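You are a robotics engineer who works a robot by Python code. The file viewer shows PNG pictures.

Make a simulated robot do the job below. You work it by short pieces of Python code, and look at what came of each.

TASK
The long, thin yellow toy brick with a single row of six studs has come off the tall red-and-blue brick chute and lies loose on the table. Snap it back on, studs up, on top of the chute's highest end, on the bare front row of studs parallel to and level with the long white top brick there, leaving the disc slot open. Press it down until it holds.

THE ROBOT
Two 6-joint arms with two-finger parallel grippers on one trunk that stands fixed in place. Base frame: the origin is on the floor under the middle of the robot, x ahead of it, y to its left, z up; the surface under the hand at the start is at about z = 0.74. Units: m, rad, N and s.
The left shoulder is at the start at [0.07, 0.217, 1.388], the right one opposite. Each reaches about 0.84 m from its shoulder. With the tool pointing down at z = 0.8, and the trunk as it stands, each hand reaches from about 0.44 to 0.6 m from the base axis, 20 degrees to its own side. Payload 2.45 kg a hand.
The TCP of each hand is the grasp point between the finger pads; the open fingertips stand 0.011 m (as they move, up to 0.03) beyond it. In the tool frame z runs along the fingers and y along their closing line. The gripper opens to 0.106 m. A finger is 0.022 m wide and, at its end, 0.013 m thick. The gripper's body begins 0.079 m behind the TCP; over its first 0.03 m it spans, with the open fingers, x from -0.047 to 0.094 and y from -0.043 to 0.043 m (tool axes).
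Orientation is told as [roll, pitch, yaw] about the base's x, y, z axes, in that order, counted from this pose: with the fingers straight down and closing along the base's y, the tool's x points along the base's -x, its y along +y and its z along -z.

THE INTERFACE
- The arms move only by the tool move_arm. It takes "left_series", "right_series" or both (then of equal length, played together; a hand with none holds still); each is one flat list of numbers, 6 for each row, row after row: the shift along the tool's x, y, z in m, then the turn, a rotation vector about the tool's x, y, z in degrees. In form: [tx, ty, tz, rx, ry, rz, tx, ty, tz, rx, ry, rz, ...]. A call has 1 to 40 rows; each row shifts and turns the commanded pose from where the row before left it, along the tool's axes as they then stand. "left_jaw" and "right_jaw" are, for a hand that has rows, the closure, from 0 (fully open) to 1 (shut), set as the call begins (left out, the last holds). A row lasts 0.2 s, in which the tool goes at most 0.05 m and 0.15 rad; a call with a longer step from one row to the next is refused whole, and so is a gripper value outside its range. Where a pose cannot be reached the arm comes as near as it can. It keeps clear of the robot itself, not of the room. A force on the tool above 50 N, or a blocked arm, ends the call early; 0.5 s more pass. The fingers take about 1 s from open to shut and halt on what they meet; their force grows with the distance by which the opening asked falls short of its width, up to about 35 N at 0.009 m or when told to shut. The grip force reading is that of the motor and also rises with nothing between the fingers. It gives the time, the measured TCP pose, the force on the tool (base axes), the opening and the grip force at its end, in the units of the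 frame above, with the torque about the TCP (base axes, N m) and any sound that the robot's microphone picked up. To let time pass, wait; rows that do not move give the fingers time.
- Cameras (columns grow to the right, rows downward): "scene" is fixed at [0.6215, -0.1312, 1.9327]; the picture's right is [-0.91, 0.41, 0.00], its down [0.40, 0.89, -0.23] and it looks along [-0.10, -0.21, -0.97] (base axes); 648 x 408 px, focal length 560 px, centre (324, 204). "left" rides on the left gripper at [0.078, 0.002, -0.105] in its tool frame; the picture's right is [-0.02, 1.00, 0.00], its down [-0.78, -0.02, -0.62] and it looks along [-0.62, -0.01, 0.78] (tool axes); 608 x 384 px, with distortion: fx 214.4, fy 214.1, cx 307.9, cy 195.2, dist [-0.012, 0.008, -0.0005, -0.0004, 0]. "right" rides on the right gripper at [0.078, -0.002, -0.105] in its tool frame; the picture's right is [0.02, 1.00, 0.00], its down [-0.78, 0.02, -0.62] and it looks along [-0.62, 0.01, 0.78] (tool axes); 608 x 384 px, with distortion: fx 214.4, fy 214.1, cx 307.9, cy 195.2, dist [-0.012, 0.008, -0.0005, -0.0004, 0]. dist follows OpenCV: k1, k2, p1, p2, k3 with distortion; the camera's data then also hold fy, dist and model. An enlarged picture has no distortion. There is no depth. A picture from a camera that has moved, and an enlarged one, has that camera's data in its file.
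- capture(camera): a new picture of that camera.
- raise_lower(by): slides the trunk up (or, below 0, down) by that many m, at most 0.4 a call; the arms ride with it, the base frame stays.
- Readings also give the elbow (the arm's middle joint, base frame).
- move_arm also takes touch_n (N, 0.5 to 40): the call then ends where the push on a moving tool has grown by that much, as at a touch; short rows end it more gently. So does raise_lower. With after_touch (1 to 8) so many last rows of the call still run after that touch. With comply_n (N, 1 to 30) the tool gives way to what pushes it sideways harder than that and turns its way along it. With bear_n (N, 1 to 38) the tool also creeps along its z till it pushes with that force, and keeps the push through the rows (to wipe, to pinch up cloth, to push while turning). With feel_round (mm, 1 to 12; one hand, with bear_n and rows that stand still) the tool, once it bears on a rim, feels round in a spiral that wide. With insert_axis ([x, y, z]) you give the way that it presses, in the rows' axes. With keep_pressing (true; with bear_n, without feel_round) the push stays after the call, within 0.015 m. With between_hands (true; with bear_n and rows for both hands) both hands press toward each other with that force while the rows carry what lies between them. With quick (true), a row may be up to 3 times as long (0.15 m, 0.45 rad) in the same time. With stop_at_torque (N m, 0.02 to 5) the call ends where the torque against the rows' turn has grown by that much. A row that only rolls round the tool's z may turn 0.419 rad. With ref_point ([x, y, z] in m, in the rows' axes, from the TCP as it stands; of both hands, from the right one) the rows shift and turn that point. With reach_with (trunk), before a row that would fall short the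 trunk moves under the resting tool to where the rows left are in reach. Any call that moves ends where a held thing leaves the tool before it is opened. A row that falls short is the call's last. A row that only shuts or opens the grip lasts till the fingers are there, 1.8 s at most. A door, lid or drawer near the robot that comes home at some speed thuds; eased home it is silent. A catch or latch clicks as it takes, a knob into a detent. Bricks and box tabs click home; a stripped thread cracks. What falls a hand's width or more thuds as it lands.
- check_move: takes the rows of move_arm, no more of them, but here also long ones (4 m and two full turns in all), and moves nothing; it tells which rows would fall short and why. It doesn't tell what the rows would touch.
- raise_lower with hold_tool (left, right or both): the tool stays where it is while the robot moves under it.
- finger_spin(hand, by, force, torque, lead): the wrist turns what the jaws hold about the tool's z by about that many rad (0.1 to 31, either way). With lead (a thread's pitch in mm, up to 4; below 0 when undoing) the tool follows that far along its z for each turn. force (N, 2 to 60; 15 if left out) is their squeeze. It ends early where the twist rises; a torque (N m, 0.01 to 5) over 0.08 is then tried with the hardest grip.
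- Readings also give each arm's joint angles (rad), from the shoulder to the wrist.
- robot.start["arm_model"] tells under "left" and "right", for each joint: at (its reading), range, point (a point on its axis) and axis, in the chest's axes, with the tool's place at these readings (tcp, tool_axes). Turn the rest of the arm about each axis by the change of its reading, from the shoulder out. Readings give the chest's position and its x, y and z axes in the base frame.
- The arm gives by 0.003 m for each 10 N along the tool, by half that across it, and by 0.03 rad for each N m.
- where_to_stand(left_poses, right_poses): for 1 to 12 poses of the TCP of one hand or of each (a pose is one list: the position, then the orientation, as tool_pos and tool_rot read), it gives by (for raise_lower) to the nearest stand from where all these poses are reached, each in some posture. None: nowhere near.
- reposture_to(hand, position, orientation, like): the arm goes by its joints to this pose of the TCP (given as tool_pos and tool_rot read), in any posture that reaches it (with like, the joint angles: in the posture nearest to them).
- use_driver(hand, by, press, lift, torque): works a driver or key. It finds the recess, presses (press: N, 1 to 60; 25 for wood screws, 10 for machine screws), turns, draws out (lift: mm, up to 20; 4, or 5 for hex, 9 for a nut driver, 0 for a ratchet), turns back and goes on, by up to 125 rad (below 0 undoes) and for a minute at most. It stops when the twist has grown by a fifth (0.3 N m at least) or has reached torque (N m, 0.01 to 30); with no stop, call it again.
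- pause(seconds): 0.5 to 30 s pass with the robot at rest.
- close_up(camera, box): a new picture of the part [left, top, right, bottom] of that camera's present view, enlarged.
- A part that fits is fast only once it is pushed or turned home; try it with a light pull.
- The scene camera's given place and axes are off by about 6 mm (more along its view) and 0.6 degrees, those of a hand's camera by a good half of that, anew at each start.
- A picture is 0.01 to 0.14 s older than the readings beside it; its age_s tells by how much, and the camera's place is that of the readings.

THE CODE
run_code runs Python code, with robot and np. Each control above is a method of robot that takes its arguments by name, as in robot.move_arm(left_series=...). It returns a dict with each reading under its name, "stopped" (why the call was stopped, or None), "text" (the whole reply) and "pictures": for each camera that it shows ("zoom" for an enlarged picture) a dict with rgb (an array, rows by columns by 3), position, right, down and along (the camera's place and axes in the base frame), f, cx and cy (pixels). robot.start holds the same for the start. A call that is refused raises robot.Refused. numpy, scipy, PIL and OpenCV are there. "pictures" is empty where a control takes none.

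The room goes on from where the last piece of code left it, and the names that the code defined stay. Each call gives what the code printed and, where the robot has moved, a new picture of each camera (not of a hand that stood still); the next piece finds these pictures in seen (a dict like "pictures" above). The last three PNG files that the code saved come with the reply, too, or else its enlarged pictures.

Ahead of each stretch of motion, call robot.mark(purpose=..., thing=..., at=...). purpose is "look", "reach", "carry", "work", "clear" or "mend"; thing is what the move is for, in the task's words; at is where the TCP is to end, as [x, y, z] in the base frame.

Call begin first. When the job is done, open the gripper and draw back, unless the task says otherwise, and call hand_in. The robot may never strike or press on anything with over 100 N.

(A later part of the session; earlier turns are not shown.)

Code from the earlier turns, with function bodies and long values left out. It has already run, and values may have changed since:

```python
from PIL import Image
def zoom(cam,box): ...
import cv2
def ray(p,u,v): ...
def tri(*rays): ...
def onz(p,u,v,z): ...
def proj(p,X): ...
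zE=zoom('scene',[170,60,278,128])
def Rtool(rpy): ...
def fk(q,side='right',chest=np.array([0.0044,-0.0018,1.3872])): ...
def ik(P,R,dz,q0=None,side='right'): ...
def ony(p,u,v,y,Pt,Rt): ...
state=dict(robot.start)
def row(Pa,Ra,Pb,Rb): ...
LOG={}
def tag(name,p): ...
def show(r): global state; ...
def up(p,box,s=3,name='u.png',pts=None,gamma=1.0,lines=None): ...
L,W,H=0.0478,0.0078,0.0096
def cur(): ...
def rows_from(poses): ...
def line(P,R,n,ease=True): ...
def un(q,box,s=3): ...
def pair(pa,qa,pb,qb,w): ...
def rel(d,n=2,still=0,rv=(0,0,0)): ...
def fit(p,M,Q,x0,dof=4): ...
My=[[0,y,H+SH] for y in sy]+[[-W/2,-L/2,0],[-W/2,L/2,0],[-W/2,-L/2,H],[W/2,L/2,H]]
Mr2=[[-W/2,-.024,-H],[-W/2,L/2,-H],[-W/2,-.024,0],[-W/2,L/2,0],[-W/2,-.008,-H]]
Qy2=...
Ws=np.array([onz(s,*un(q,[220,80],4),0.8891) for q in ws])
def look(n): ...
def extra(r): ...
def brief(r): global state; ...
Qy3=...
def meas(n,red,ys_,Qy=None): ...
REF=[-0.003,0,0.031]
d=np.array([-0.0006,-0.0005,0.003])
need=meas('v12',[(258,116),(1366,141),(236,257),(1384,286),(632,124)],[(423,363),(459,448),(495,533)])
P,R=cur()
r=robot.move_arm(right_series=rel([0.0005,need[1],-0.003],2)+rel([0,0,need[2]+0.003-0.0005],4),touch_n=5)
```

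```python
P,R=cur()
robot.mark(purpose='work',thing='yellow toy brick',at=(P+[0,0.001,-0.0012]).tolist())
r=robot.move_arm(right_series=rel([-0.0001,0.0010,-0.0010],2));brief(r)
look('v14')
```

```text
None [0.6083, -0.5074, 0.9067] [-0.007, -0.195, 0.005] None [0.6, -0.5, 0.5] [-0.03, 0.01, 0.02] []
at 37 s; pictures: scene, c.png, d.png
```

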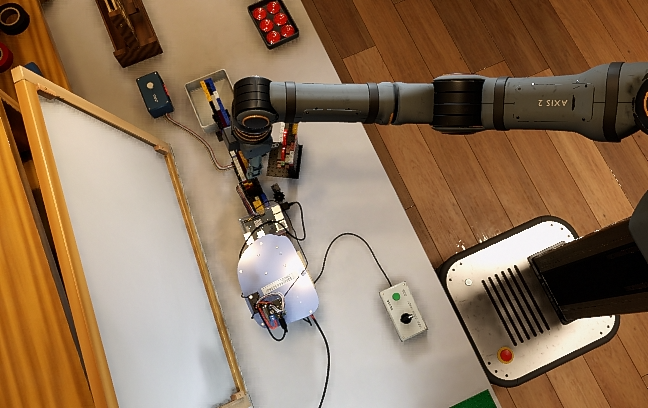

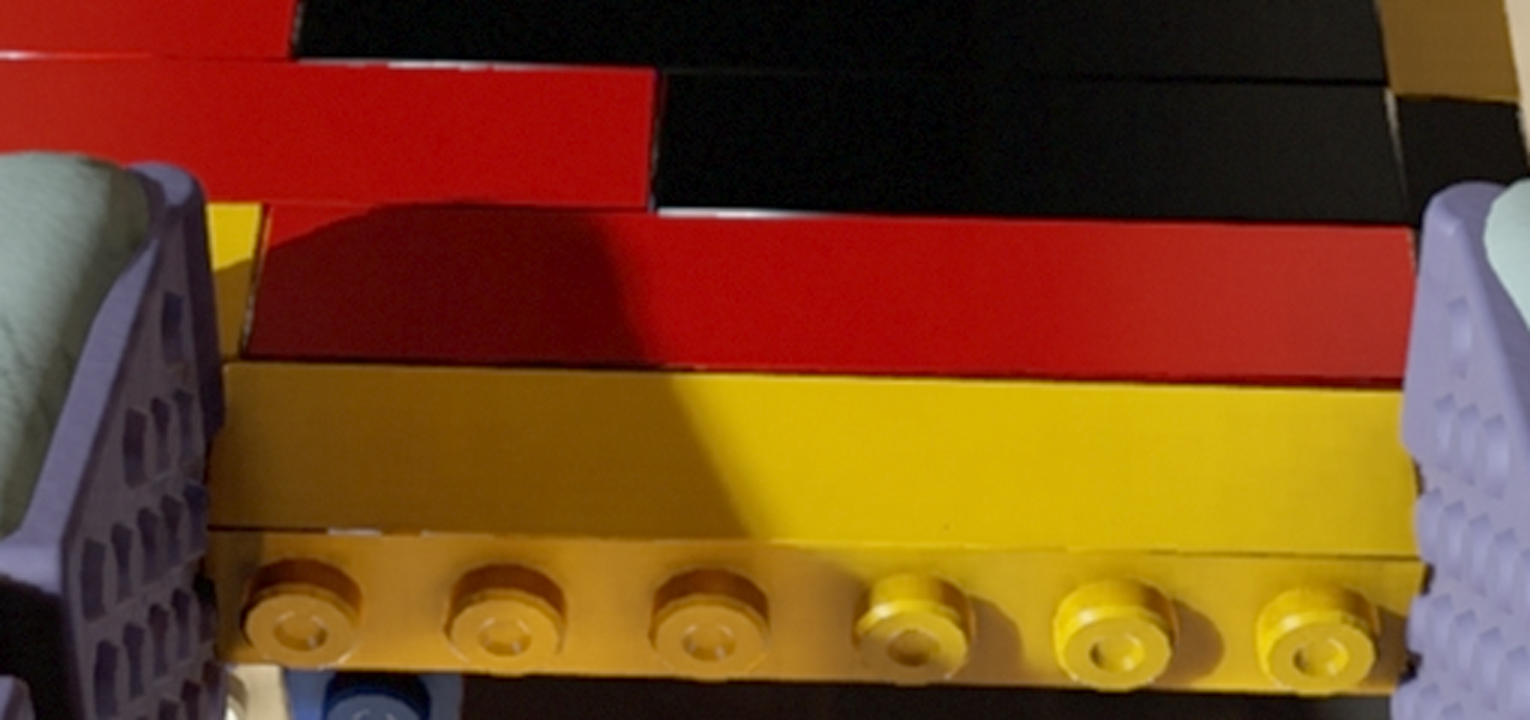

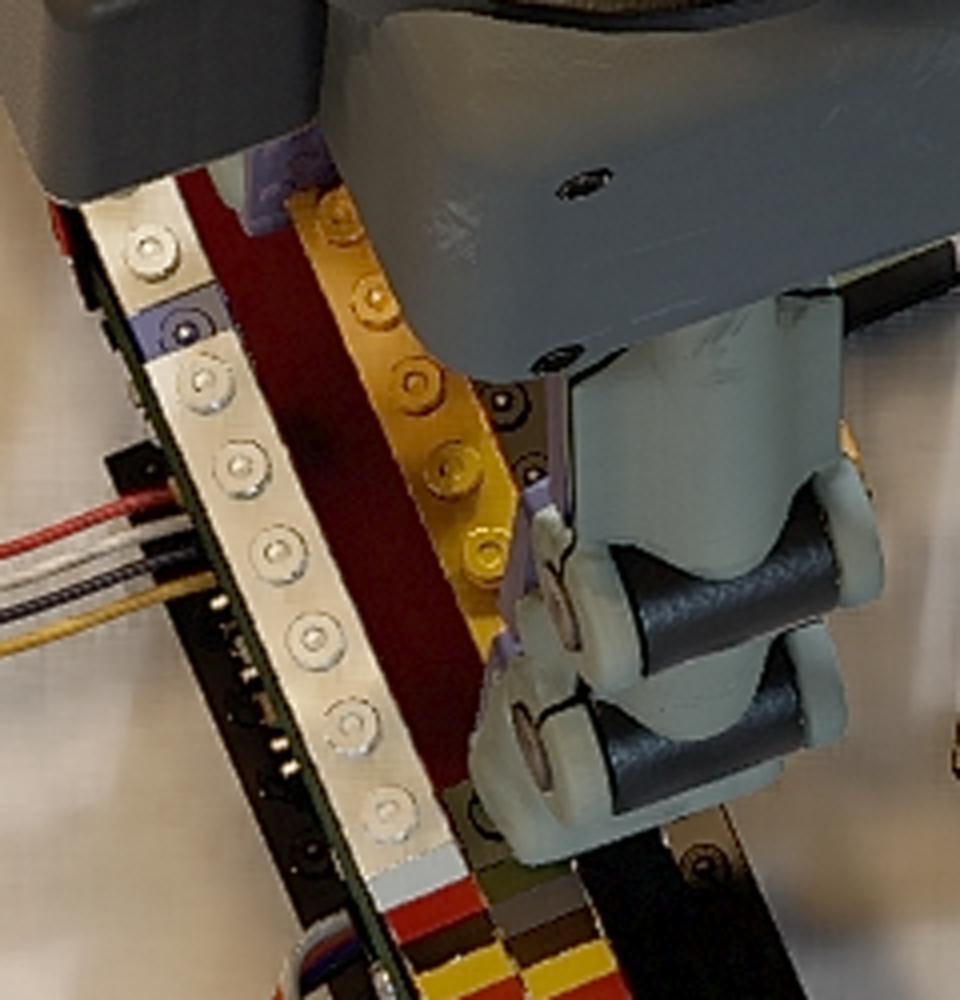

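```python
P,R=cur()
robot.mark(purpose='work',thing='yellow toy brick',at=(P+[0,0.0007,-0.0005]).tolist())
ax=[float(x) for x in R.T@np.array([0,0,-1.])]
r=robot.move_arm(right_series=[0.]*6*8,bear_n=22,feel_round=2,insert_axis=ax);brief(r);print(r['time_s'])
look('v15')
```

```text
None [0.6096, -0.5064, 0.9058] [-0.014, -0.191, -0.01] [-0.02, -0.12, 7.77] [-4.3, -1.0, 7.3] [-0.03, 0.0, 0.0] ['the right tool went since the first touch: [0.0004, 0.0009, -0.0001]']
53.8
at 54 s; pictures: scene, c.png, d.png
```

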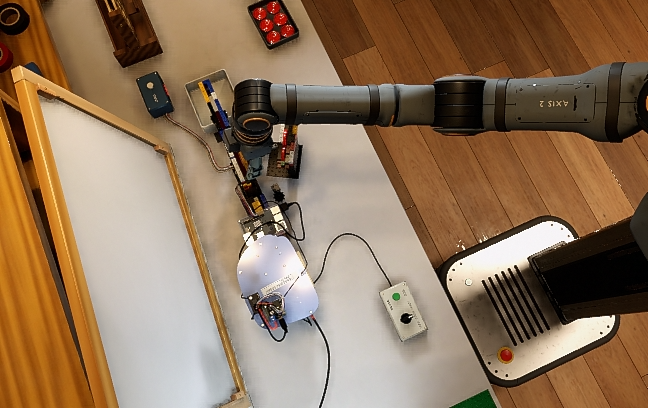

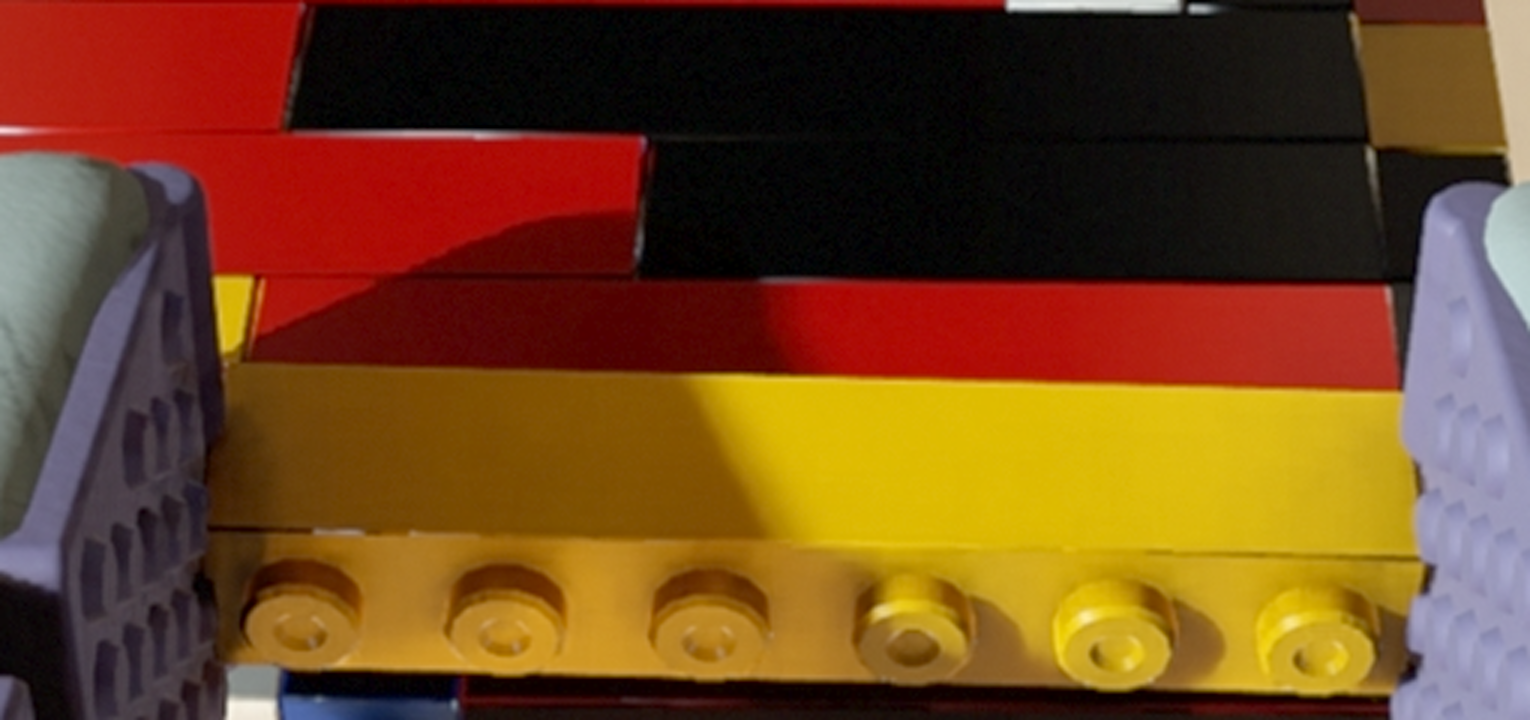

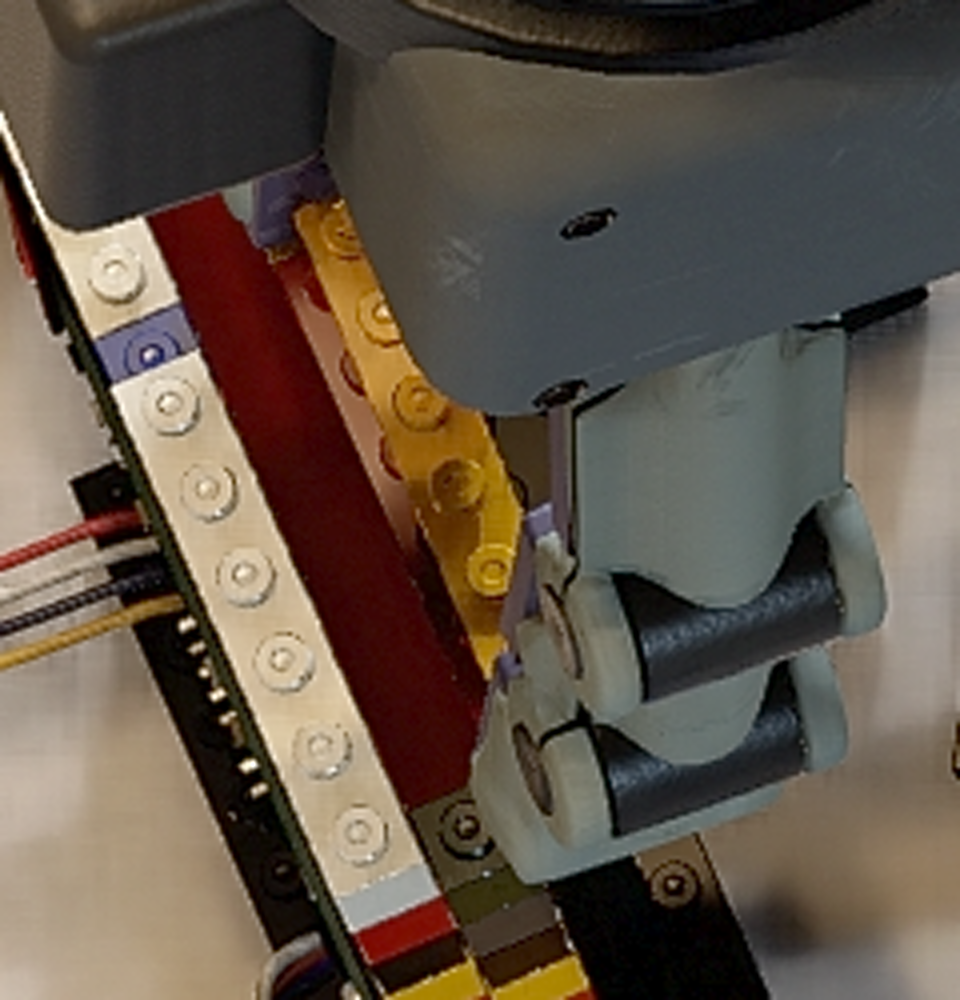

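```python
a=LOG['v14s']['rgb'];b=LOG['v15s']['rgb']
Image.fromarray(np.vstack([LOG['zA']['rgb'],b])).resize((972,1224)).save('a.png')
n=tag('v15E',zoom('scene',[170,60,278,128]))
Image.fromarray(np.vstack([zE['rgb'],n['rgb']])).save('b.png')
def shift(a,b,u,v,h=14,s=25):
    t=a[v-h:v+h,u-h:u+h];w=b[max(0,v-h-s):v+h+s,u-h-s:u+h+s]
    m=cv2.matchTemplate(w,t,cv2.TM_CCOEFF_NORMED);_,mx,_,l=cv2.minMaxLoc(m);return l[0]-s,l[1]-(v-h-max(0,v-h-s)),round(mx,2)
for nm,(u,v) in dict(white=(320,292),basegrey=(428,372),gear=(515,347),hopper=(480,260),pcb=(256,200),lplate=(168,25)).items(): print(nm,shift(a,b,u,v))
print('far end',shift(zE['rgb'],n['rgb'],205,130),'bin',shift(zE['rgb'],n['rgb'],95,150))
```

```text
white (-7, 5, 0.91)
basegrey (-7, 4, 0.98)
gear (0, 0, 0.85)
hopper (0, 0, 1.0)
pcb (-8, 6, 0.96)
lplate (-10, 6, 0.97)
far end (-13, 7, 0.99) bin (0, 0, 1.0)
at 54 s; pictures: a.png, b.png
```

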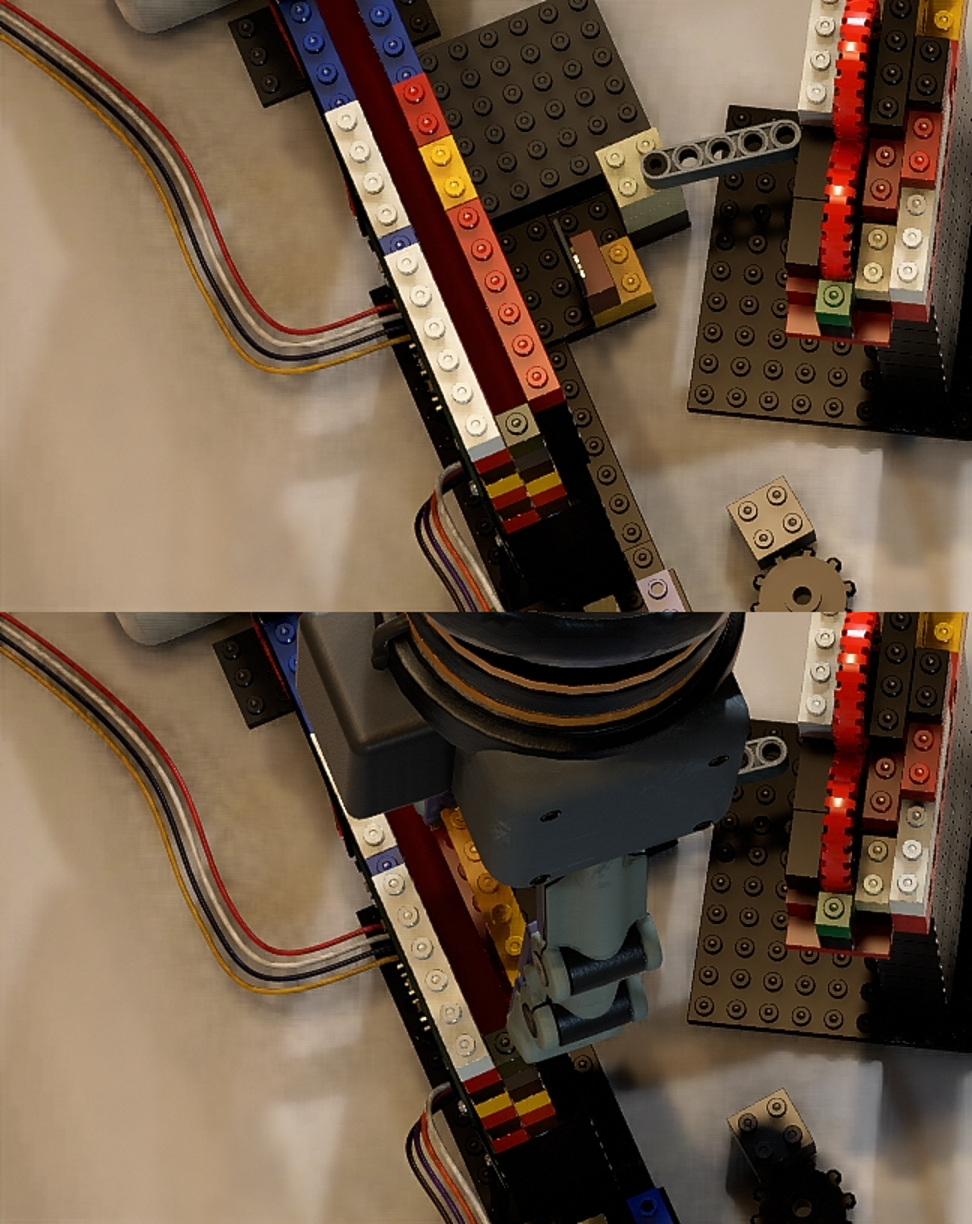

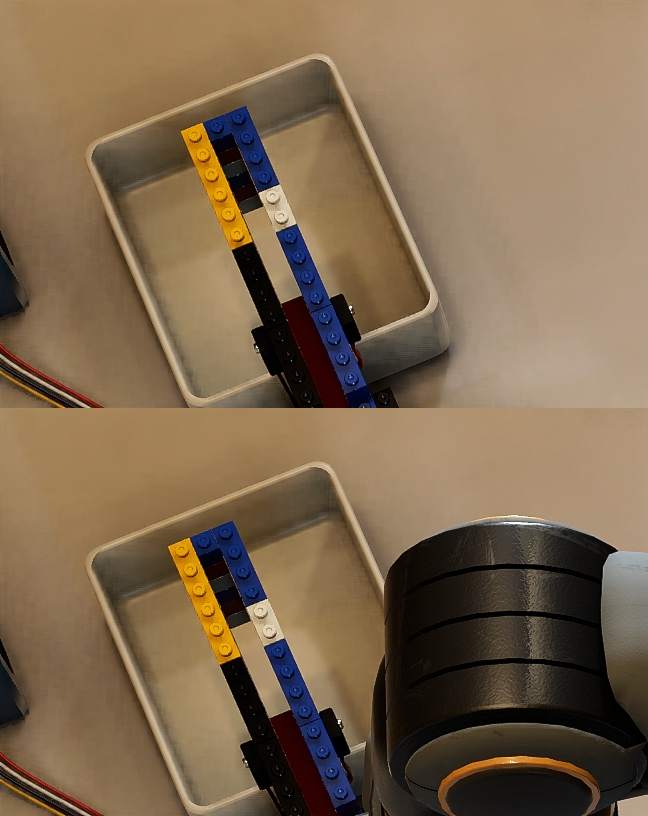

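```python
P,R=cur()
robot.mark(purpose='mend',thing='yellow toy brick',at=(P+[0.003,0.008,0.006]).tolist())
rows=rel([-0.001,0,0.008],3)+rel([0.003,0.008,0.003],3,rv=[0,0,0.010])
r=robot.move_arm(right_series=rows,ref_point=REF);brief(r)
look('v16')
```

```text
None [0.6129, -0.4961, 0.9124] [-0.013, -0.189, 0.014] None [-0.2, 0.7, 0.3] [0.04, 0.03, 0.02] []
at 55 s; pictures: scene, right, c.png, d.png
```

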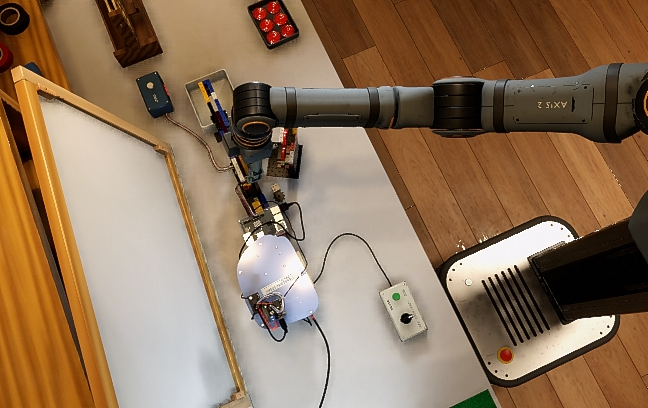

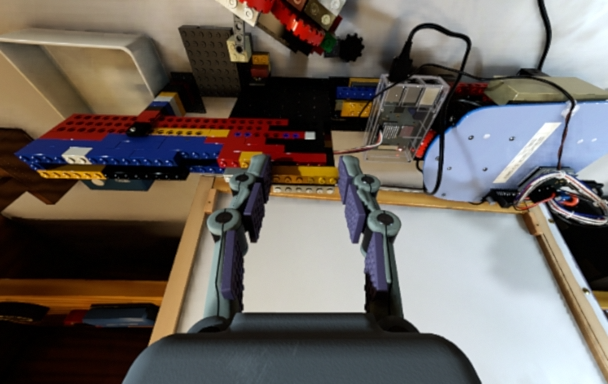

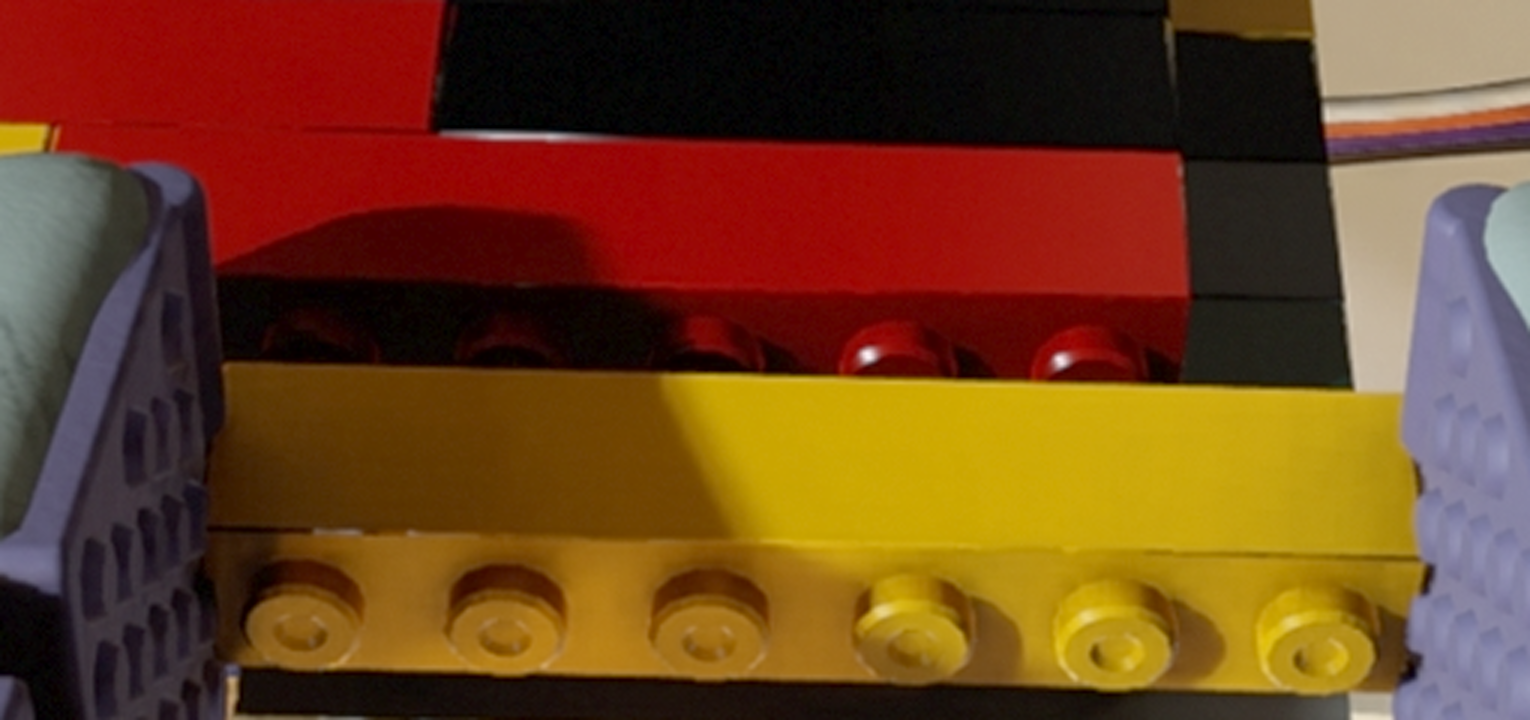

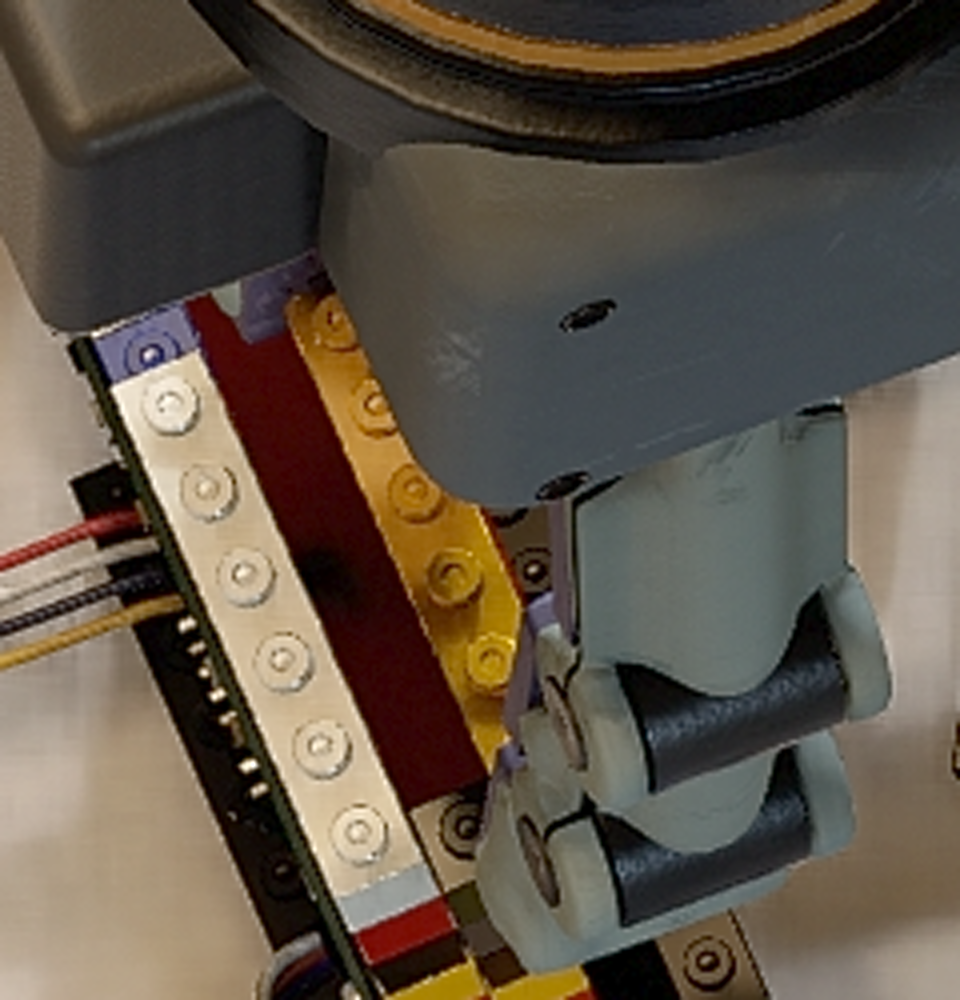

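```python
ws=[(170,404),(208,490),(245,575),(283,661),(320,746),(358,833)]
def meas2(n,M,red,ys_,k):
    p=LOG[n+'B'];s=LOG[n+'s']
    xr,e,fr=fit(p,M,[un(q,[60,110]) for q in red],[.62,-.51,.875]);xy,e2,fy=fit(p,My,Qy3,[.62,-.505,.9])
    need=xr-xy+[-xr[3]*0.008*k,0.008*k,0,0]
    print('hand: need',need*1000,e,e2)
    Wq=np.array([onz(s,*un(q,[220,80],4),0.8891) for q in ws]);u=Wq[5]-Wq[0];u/=np.linalg.norm(u);nx=np.array([u[1],-u[0],0])
    Ys=np.array([onz(s,*un(q,[220,80],4),0.8891+xy[2]-xr[2]) for q in ys_])
    print('scene: need',((Wq[1:4]-Ys).mean(0)-0.016*nx+0.008*k*u)*1000)
    return need
Ma=[[-W/2,-.024,-H],[-W/2,L/2,-H],[-W/2,L/2,0],[-W/2,-.008,-H]]
need=meas2('v16',Ma,[(53,123),(1180,153),(1191,298),(434,132)],[(415,493),(453,577),(490,662)],1)
```

```text
hand: need [-1.3375 -0.7439 -3.6756  0.2193] 0.4836480012657829 0.5450118803944382
scene: need [-0.7497 -0.398  -3.6756]
at 55 s; pictures: none, as the robot has not moved
```

```python
P,R=cur()
robot.mark(purpose='work',thing='yellow toy brick',at=(P+[-0.0008,-0.0006,-0.0043]).tolist())
r=robot.move_arm(right_series=rel([-0.0008,-0.0005,-0.0015],2)+rel([0,0,-0.0028],3),touch_n=5);brief(r)
look('v17')
```

```text
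None [0.6124, -0.4973, 0.9086] [-0.011, -0.189, 0.014] None [-1.0, 0.3, 0.6] [0.05, 0.08, 0.03] []
at 57 s; pictures: scene, right, c.png, d.png
```

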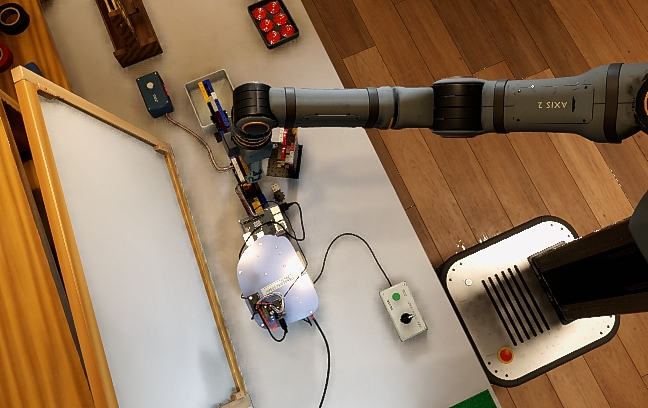

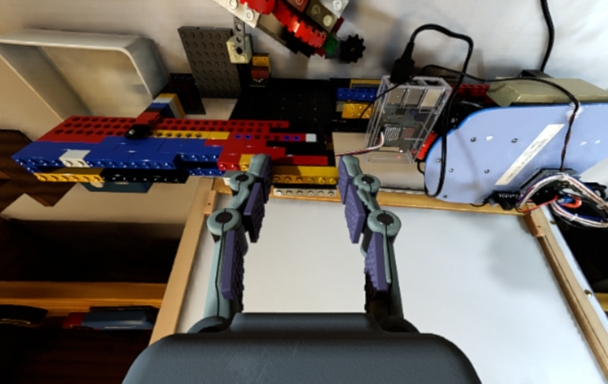

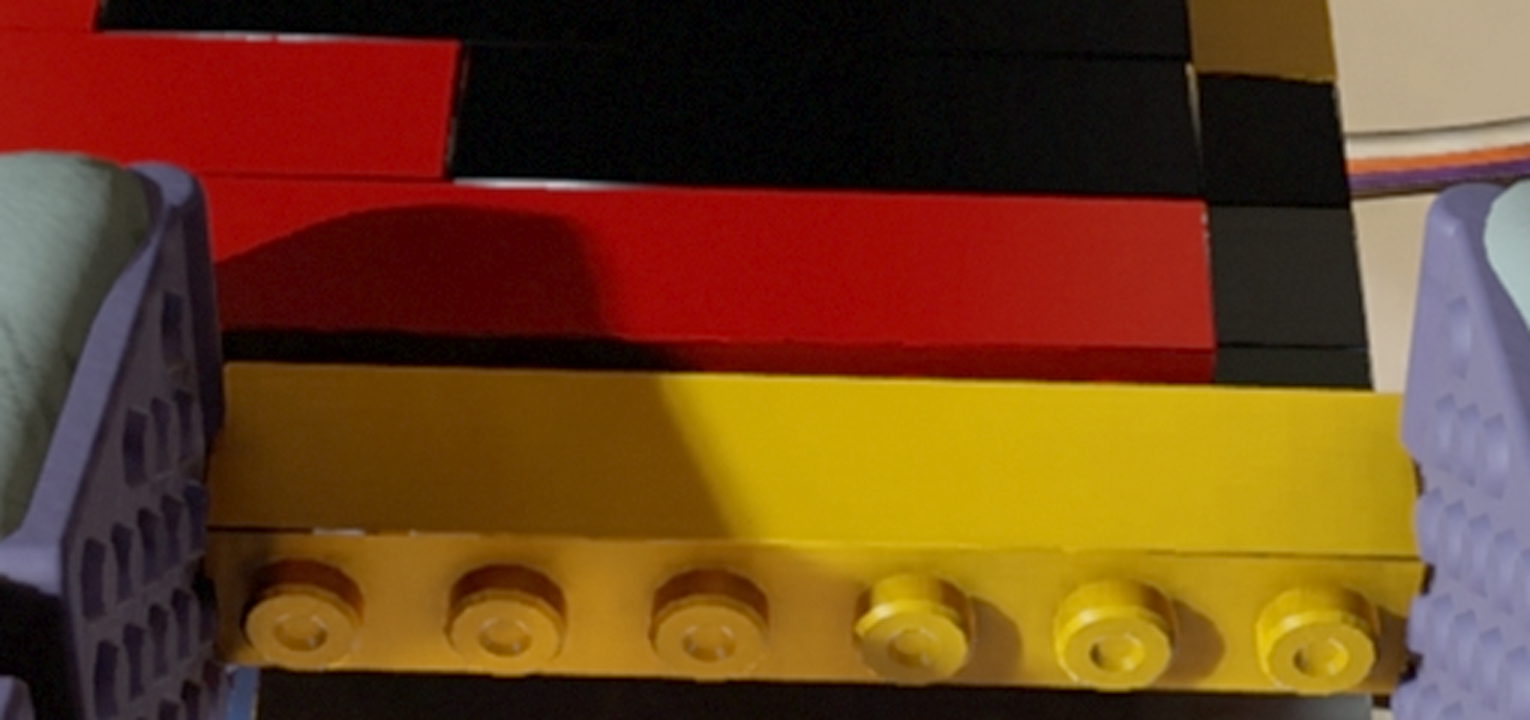

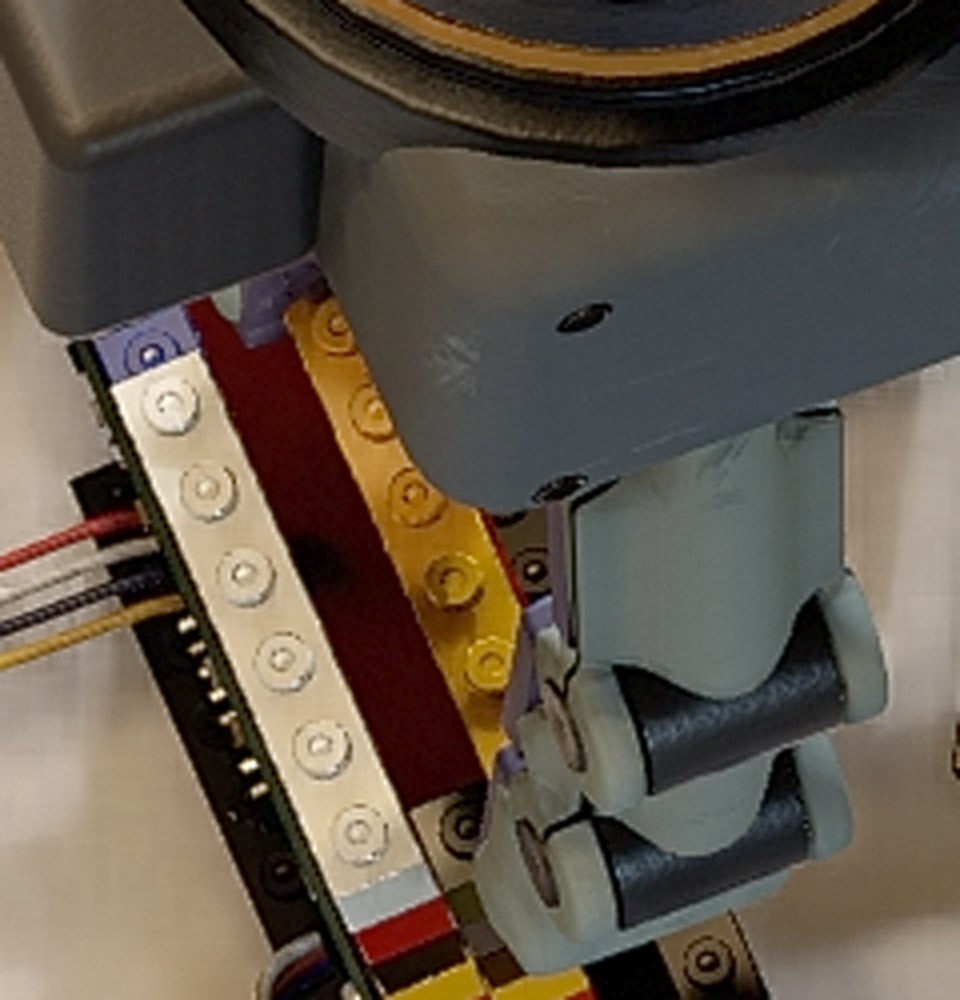

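```python
P,R=cur()
robot.mark(purpose='work',thing='yellow toy brick',at=(P+[-0.001,0,-0.001]).tolist())
r=robot.move_arm(right_series=rel([-0.0010,0,-0.0010],2));brief(r)
look('v18')
```

```text
None [0.6111, -0.4979, 0.9076] [-0.011, -0.191, 0.015] None [-0.4, -0.8, 2.0] [-0.04, -0.15, -0.01] ['heard: snap']
at 57 s; pictures: scene, c.png, d.png
```

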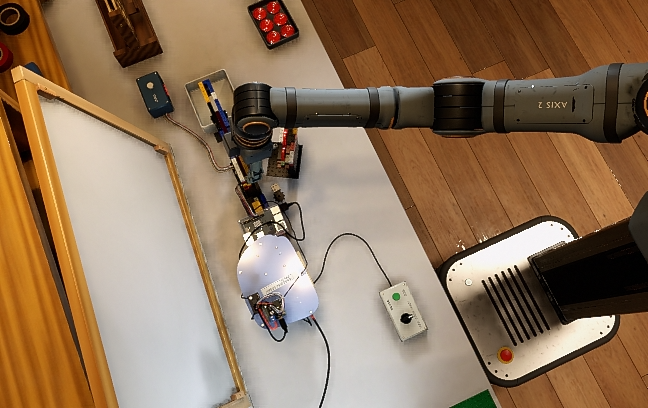

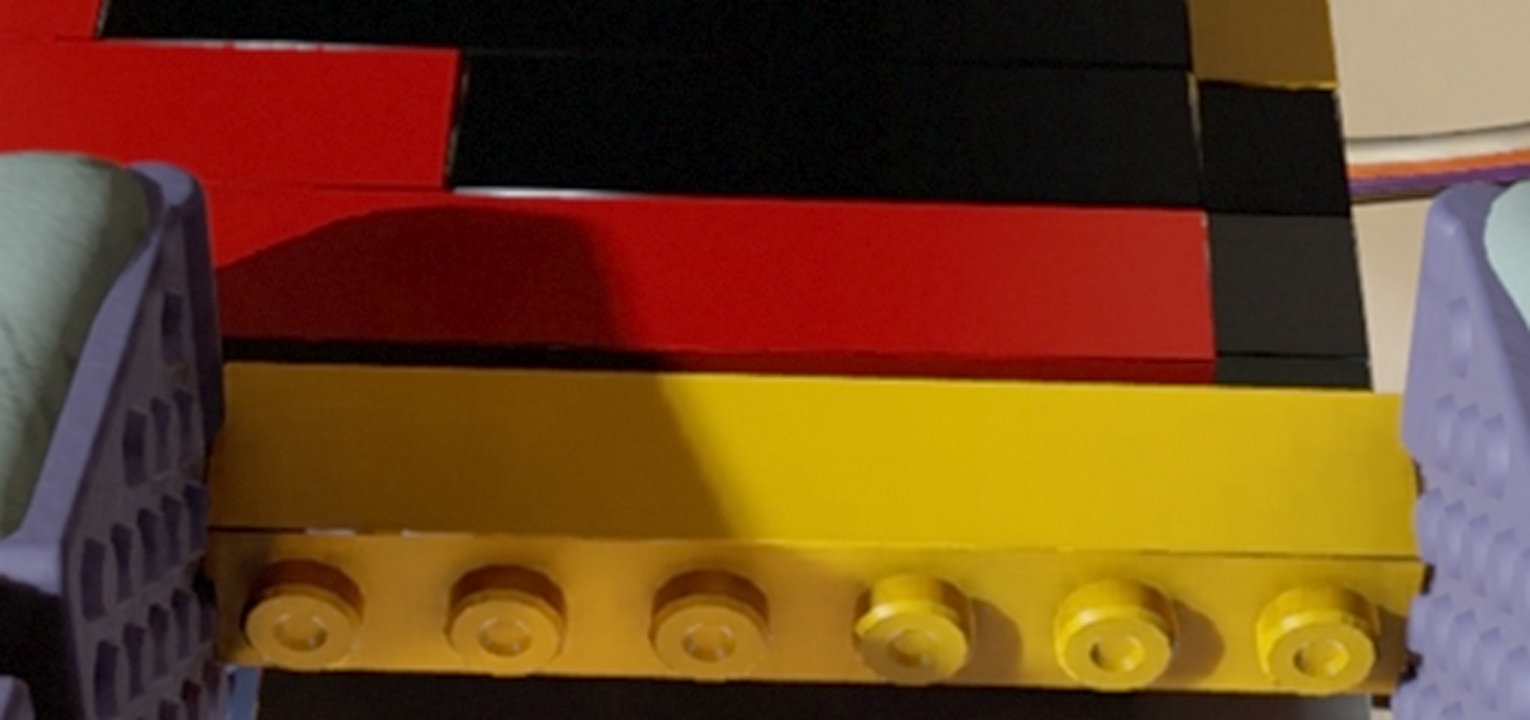

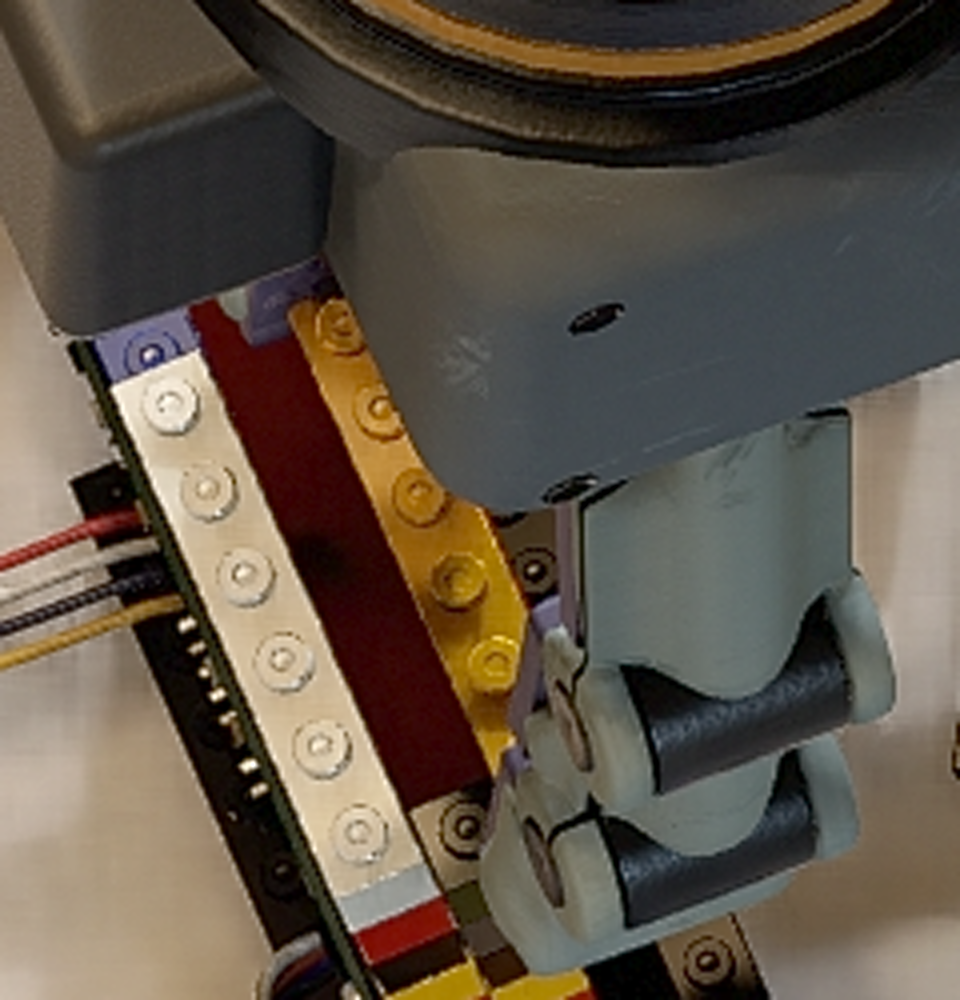

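```python
P,R=cur()
robot.mark(purpose='work',thing='yellow toy brick',at=(P+[0,0,-0.001]).tolist())
ax=[float(x) for x in R.T@np.array([0,0,-1.])]
r=robot.move_arm(right_series=[0.]*6*9,bear_n=20,insert_axis=ax);brief(r)
look('v19')
```

```text
None [0.6125, -0.4969, 0.9066] [-0.017, -0.203, 0.013] [-2.29, -0.21, 15.8] [-4.3, 0.4, 19.1] [0.01, -0.1, -0.04] []
at 59 s; pictures: scene, c.png, d.png
```

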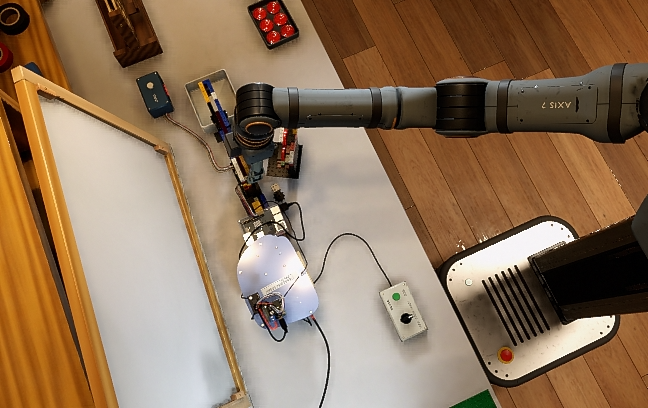

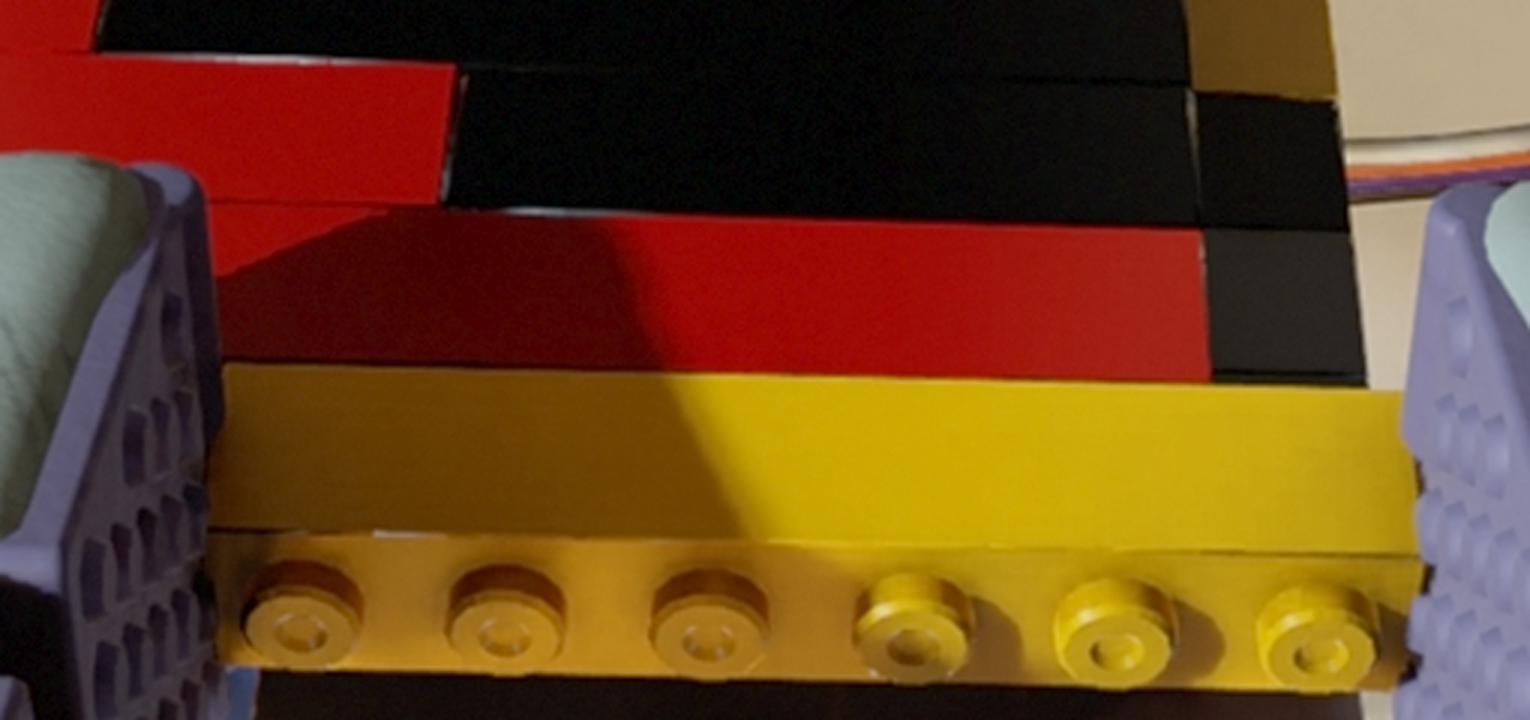

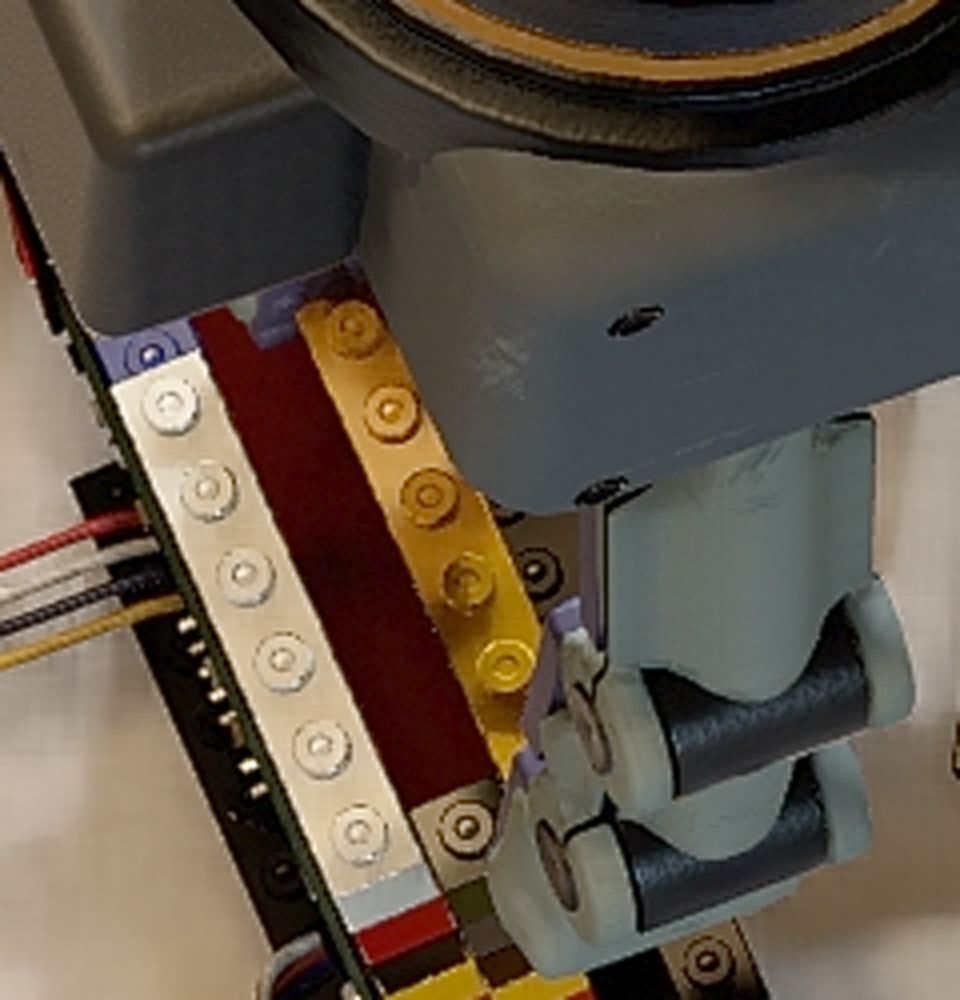

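```python
P,R=cur();z0=P[2]
robot.mark(purpose='work',thing='yellow toy brick',at=(P+[0,0,0.0005]).tolist())
r=robot.move_arm(right_series=rel([0,0,0.010],5));brief(r)
for i in range(3):
    F=state['right_contact_force'][2]
    if F<-1.5 or state['right_tool_pos'][2]>z0+0.003: break
    dz=min(0.004,(F+2.5)*0.00055)
    r=robot.move_arm(right_series=rel([0,0,dz],2,still=3),touch_n=float(max(2.5,F+3.5)));print(dz);brief(r)
look('v20')
```

```text
None [0.613, -0.497, 0.9067] [-0.015, -0.198, 0.015] None [-1.4, -0.3, 5.0] [-0.06, -0.07, -0.02] []
0.004
None [0.6126, -0.4977, 0.9076] [-0.012, -0.197, 0.015] [-0.83, -0.53, -2.35] [-0.9, -1.3, -2.7] [-0.06, -0.1, 0.01] []
at 62 s; pictures: scene, c.png, d.png
```

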